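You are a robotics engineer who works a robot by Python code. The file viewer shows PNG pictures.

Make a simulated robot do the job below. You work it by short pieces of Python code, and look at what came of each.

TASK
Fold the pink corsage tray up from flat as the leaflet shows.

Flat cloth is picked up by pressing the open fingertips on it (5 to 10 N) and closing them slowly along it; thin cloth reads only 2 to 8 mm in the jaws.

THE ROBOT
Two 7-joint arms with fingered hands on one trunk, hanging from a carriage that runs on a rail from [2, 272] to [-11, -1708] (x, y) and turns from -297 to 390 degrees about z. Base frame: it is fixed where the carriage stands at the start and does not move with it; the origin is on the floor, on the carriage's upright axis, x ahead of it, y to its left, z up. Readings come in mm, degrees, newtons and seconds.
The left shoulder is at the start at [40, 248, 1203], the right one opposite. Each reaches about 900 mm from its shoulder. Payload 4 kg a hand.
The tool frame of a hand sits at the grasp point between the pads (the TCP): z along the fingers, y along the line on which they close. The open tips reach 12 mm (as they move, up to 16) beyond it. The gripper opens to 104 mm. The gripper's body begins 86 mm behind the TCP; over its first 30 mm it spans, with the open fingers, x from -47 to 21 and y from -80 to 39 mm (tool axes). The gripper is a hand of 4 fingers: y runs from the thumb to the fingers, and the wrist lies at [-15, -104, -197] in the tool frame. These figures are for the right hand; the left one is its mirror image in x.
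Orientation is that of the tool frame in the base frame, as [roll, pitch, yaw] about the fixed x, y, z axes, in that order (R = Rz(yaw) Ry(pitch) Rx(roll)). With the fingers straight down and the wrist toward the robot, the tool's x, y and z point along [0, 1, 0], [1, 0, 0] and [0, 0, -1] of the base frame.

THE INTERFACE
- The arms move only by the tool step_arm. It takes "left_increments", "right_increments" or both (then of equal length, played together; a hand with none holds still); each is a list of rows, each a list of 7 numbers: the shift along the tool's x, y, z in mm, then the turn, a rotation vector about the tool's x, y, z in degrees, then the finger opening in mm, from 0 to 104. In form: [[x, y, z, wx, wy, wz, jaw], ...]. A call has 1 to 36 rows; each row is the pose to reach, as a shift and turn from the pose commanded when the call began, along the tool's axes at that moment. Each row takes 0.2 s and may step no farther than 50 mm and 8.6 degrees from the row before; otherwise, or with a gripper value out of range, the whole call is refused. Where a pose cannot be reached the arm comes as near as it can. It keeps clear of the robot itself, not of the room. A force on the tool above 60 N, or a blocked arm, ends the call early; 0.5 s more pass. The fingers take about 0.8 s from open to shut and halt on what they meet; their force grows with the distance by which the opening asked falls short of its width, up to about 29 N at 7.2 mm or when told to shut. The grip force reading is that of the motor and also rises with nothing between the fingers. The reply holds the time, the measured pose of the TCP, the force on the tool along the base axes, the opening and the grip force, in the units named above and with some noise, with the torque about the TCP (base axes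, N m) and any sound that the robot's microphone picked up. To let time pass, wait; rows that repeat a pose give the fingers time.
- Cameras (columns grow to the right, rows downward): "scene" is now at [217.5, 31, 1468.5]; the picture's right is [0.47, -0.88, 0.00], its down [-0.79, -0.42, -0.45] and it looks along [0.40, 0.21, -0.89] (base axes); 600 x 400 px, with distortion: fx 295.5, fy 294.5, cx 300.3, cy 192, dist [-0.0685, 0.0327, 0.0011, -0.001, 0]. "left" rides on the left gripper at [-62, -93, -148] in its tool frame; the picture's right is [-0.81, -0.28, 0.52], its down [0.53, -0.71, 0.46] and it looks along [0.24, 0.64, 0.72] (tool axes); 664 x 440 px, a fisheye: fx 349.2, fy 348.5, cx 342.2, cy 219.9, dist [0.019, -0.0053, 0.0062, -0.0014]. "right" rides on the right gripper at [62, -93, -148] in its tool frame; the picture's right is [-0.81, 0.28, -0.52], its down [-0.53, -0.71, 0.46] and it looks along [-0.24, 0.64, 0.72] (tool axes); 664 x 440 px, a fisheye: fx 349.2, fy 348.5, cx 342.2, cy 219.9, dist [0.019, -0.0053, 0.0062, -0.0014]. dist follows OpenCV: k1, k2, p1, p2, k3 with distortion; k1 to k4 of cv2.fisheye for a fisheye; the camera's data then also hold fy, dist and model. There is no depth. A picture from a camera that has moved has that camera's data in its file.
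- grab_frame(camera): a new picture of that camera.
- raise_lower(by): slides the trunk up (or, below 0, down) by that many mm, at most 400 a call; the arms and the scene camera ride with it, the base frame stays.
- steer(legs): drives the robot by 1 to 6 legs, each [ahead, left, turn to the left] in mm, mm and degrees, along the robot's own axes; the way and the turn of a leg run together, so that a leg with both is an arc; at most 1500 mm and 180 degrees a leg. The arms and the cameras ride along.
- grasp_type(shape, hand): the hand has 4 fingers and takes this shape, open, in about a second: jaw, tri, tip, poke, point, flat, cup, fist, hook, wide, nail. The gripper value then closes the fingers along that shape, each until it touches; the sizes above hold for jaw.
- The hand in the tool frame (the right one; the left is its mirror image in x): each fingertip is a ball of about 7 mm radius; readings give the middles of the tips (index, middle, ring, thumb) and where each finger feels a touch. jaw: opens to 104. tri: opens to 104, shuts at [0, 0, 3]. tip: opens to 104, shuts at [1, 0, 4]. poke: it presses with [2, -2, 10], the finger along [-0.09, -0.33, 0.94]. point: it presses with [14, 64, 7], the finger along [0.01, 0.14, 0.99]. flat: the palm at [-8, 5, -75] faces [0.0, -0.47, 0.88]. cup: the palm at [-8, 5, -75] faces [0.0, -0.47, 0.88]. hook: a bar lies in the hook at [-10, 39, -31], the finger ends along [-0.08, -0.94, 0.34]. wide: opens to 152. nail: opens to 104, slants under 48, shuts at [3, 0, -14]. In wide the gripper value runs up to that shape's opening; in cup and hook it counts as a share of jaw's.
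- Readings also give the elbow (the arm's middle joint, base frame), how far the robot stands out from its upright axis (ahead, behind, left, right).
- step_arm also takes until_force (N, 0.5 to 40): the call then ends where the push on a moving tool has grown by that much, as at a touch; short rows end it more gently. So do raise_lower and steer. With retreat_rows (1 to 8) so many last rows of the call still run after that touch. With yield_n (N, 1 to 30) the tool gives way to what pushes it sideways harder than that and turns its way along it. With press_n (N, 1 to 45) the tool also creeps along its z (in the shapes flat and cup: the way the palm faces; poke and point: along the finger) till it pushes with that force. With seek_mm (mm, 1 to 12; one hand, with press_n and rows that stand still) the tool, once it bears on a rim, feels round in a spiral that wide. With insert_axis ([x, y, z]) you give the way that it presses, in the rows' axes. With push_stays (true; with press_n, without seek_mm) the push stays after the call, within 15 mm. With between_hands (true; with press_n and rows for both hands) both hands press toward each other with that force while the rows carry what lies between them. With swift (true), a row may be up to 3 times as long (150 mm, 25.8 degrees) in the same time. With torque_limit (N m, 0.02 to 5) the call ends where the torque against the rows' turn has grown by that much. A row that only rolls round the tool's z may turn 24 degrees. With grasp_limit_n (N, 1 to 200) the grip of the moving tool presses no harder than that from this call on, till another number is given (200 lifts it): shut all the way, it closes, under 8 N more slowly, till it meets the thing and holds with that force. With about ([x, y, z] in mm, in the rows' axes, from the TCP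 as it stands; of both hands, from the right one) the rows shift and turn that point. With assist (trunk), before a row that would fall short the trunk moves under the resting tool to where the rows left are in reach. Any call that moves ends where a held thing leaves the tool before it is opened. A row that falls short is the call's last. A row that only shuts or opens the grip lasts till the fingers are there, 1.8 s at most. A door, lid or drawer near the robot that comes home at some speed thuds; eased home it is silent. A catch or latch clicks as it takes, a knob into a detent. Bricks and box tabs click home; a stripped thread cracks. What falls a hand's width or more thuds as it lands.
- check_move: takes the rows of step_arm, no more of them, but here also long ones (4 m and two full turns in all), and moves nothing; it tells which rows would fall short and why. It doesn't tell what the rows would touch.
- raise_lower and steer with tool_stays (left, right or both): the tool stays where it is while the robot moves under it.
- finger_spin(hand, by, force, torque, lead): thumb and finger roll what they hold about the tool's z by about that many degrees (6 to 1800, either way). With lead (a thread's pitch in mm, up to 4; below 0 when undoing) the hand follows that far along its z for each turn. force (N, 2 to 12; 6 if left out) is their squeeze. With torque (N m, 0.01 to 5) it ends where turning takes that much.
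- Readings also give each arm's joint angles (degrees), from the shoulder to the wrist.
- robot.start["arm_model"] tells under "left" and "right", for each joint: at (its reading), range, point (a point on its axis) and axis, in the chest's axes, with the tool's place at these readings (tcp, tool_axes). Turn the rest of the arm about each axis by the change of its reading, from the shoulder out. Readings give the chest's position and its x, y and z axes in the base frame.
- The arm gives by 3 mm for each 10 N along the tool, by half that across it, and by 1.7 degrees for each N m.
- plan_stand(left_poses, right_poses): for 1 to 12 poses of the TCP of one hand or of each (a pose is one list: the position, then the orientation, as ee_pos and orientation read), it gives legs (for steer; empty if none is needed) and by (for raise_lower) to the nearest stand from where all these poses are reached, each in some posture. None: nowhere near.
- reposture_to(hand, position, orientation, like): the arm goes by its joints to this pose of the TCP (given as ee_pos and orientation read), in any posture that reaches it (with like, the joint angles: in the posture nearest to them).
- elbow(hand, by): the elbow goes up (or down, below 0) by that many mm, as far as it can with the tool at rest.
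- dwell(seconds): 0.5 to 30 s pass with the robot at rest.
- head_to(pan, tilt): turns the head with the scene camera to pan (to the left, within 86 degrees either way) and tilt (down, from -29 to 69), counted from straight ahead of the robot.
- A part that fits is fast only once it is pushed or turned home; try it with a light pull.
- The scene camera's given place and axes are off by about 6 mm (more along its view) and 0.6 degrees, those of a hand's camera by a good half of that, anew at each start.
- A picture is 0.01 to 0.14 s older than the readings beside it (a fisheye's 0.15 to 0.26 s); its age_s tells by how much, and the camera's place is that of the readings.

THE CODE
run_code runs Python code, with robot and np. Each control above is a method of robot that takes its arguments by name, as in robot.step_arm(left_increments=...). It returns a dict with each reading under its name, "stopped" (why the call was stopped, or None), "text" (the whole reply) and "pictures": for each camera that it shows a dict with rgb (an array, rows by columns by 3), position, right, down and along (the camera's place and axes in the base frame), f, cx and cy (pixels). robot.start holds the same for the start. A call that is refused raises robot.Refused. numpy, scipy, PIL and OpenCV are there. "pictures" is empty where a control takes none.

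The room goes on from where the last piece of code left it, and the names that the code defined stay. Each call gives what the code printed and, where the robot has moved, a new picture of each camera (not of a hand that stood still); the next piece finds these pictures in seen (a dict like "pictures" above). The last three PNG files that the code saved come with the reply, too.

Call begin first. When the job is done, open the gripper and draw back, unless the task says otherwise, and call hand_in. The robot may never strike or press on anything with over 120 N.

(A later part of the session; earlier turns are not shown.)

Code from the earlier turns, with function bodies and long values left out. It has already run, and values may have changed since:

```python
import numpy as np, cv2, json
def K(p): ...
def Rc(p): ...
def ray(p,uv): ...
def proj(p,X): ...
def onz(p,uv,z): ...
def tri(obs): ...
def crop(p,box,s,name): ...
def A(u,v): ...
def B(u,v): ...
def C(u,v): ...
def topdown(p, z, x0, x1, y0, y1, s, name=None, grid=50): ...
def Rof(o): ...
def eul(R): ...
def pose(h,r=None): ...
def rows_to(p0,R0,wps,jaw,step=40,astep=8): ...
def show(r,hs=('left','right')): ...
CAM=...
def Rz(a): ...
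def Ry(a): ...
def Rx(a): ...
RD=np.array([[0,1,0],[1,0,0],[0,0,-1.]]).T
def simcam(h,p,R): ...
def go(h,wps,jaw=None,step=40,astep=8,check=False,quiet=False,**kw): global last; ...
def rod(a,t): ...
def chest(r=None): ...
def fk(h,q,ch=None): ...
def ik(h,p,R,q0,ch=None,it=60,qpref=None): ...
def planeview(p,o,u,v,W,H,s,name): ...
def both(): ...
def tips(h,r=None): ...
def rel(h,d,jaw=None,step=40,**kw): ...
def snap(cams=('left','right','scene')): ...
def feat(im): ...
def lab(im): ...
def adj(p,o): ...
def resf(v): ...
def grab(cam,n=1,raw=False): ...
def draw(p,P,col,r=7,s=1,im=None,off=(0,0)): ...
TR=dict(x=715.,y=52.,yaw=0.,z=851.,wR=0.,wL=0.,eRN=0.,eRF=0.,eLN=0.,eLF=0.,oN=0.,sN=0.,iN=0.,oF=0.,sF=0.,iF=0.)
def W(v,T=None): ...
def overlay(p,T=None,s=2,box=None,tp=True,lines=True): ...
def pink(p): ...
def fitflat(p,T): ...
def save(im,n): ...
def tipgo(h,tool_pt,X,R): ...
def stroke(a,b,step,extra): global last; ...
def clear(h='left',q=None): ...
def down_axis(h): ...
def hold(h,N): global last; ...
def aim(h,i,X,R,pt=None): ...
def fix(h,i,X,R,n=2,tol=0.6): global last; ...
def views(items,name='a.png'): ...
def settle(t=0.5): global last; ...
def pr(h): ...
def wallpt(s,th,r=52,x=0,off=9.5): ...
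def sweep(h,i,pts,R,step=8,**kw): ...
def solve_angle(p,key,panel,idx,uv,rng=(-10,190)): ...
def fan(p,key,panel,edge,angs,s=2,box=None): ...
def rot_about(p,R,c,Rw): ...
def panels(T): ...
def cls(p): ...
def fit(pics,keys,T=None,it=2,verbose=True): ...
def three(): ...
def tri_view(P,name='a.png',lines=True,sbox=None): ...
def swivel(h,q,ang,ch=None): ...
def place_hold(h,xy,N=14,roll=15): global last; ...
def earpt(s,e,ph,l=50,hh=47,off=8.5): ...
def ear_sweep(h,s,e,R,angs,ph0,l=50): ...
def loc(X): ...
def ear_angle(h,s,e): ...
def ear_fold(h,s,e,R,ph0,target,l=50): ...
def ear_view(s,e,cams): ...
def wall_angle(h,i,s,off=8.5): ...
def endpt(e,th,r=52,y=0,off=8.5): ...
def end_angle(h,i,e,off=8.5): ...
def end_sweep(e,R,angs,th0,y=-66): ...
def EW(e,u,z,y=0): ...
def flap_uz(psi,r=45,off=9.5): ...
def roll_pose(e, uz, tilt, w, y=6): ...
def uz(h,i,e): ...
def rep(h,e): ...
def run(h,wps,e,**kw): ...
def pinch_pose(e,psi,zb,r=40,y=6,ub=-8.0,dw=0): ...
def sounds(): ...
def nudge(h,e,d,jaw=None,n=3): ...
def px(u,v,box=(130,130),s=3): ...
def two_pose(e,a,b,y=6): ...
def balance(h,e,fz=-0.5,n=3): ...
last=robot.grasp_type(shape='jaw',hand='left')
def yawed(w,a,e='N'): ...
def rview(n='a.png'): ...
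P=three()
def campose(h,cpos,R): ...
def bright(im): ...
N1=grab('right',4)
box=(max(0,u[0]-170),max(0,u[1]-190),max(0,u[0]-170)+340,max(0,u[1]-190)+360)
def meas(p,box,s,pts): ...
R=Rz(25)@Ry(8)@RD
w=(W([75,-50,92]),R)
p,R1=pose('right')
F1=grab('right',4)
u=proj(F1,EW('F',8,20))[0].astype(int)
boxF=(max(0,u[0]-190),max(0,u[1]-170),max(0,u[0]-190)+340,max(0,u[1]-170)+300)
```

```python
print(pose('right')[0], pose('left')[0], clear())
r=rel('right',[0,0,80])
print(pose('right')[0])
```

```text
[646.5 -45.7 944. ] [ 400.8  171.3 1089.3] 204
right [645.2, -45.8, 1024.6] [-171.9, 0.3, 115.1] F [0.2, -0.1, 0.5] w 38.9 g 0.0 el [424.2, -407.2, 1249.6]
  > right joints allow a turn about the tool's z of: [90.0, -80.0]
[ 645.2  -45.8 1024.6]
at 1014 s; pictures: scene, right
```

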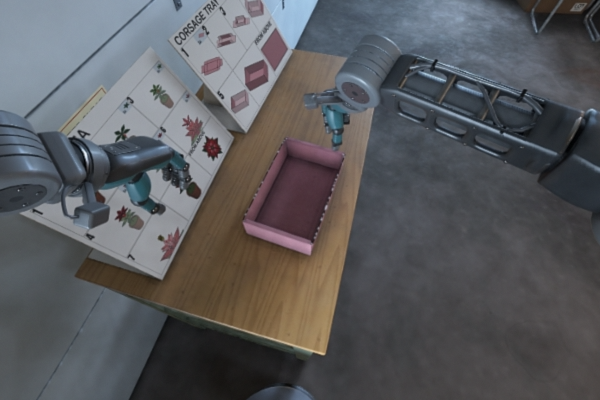

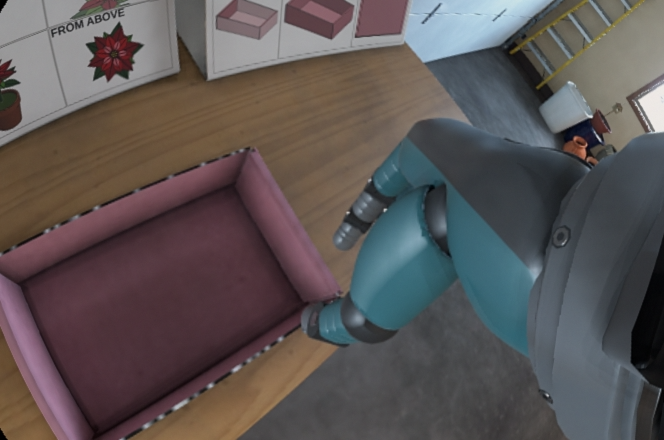

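```python
r=go('right',[([520,-260,1100],Rz(20)@RD)],jaw=104)
print('clear',clear())
r=go('left',[pose('left')],jaw=104)
print('clear',clear())
r=robot.dwell(seconds=10)
print(r['text'][:1500])
from PIL import Image
f=robot.grab_frame(camera='scene')
im=f['pictures']['scene']['rgb'] if 'pictures' in f else f['rgb']
Image.fromarray(im).crop((150,0,400,280)).resize((1000,1120),Image.LANCZOS).save('final_scene.png')
```

```text
right [519.6, -261.7, 1098.8] [179.7, -0.1, 110.2] F [0.4, 0.4, 0.0] w 93.1 g 0.1 el [298.5, -641.1, 1255.7]
  > right joints allow a turn about the tool's z of: [140.0, -210.0]
clear 202
left [400.9, 171.2, 1089.4] [-179.8, 0.4, 79.8] F [0.0, 1.2, -0.4] w 102.3 g 0.1 el [29.7, 416.9, 1226.2]
  > left joints allow a turn about the tool's z of: [200.0, -150.0]
clear 202
time_s: 1026.7
left_ee_pos: [400.8, 171.3, 1089.3]
left_orientation: [-179.8, 0.4, 79.8]
left_wrist_force: [0.0, 0.7, 0.3]
left_mean force: [0.01, -0.05, 0.08]
left_ft_torque: [0.02, -0.04, 0.0]
left_gripper_width: 102.3
left_grip_force: 0.1
left_shape: jaw
left_fingertips: [[-6.2, 59.3, 2.7], [11.5, 59.2, 3.8], [27.9, 59.7, -0.1], [0.0, -60.1, 2.7]]
left_joint angles: [91.1, 71.4, -79.1, 128.2, 77.5, -68.0, 35.1]
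left_elbow: [29.7, 416.9, 1226.2]
right_ee_pos: [519.8, -261.5, 1098.5]
right_orientation: [179.8, 0.0, 110.2]
right_wrist_force: [0.1, 0.0, 0.1]
right_mean force: [-0.01, 0.04, 0.01]
right_ft_torque: [0.01, -0.02, -0.01]
right_gripper_width: 93.1
right_grip_force: 0.1
right_shape: tip
right_fingertips: [[0.3, 58.5, 1.8], [-9.4, -4.3, -47.4], [-25.5, -7.1, -56.2], [0.2, -59.5, 1.8]]
right_joint angles: [107.6, 71.1, -95.0, 129.7, 71.6, -73.5, 56.5]
right_elbow: [299.6, -638.5, 1256.8]
trunk travel left (down, up): [-337.0, 426.0]
robot x, y, heading: [-3.8, -152.8, 14.7]
stands out: [550.0, 94.0, 617.0, 614.0]
chest position: [-1.6, -151.4, 1217.8]
chest axes: [[0.9675, 0.2531, 0.0], [-0.2531, 0.9675, 0.0], [0.0, 0.0, 1.0]]
head pan, tilt: [0.0, 58.0]
at 1027 s; pictures: scene, right, left, final_scene.png
```

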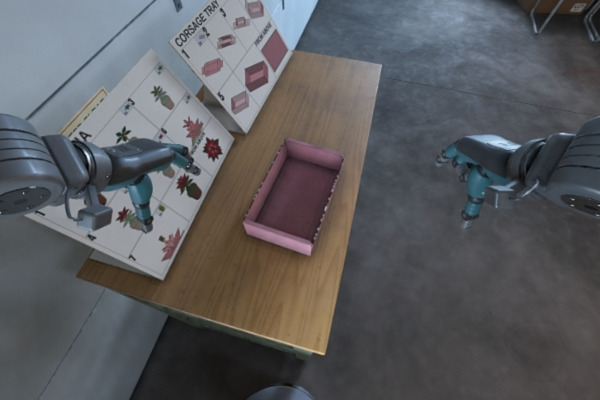

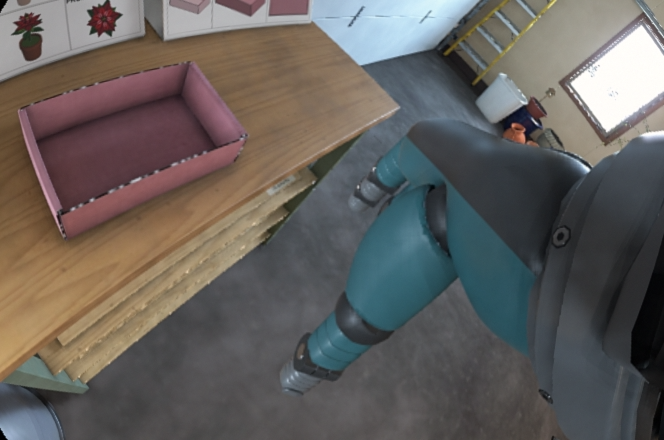

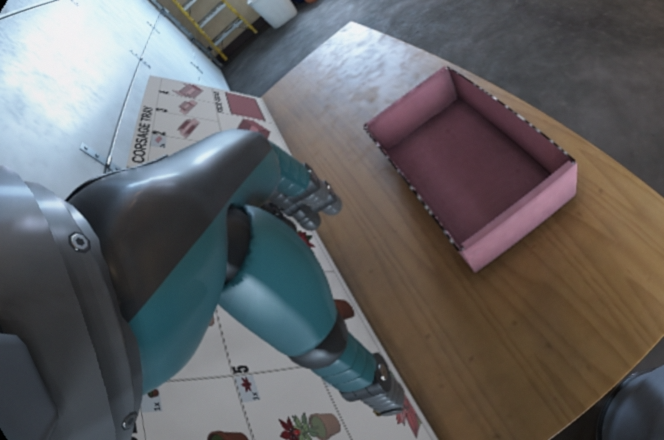

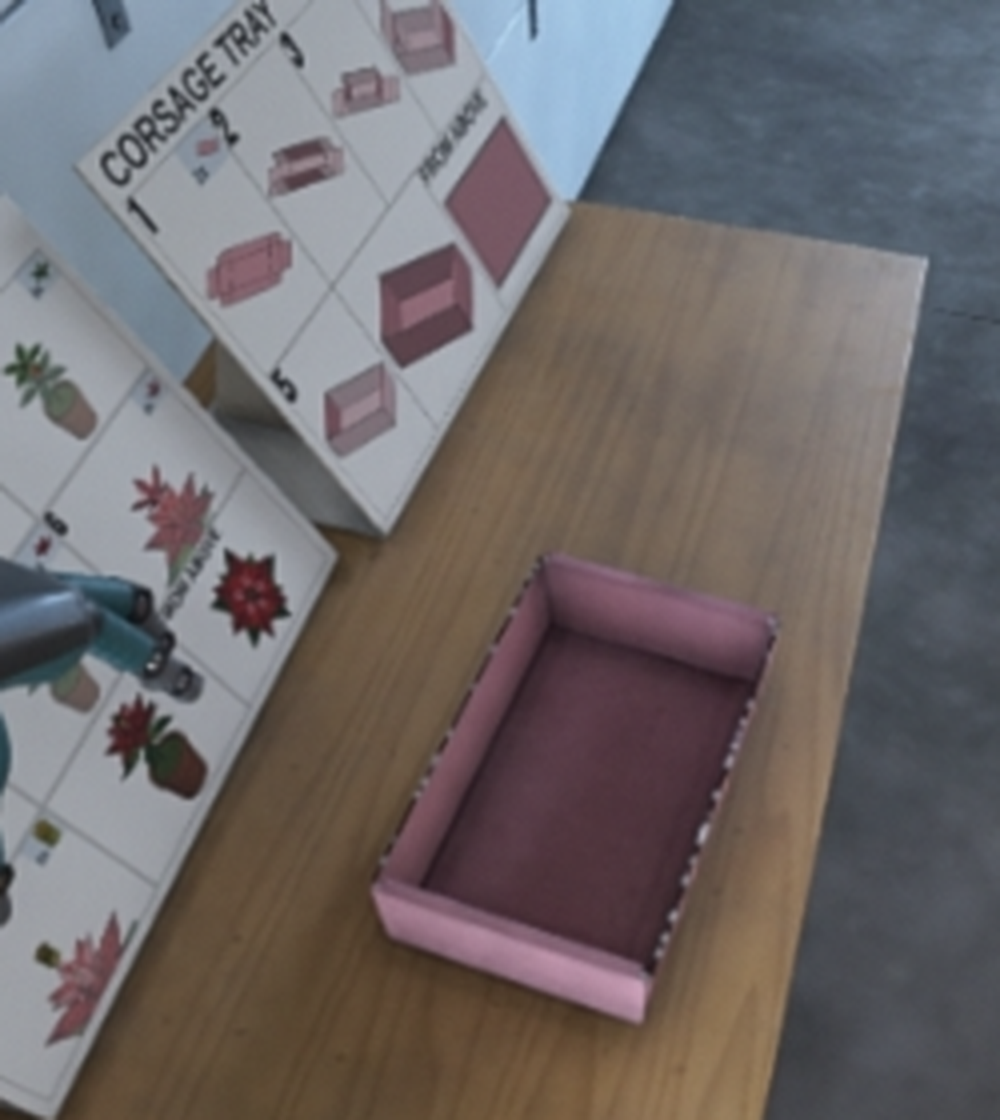

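Request:
hand_in()

```text
Handed in.
```

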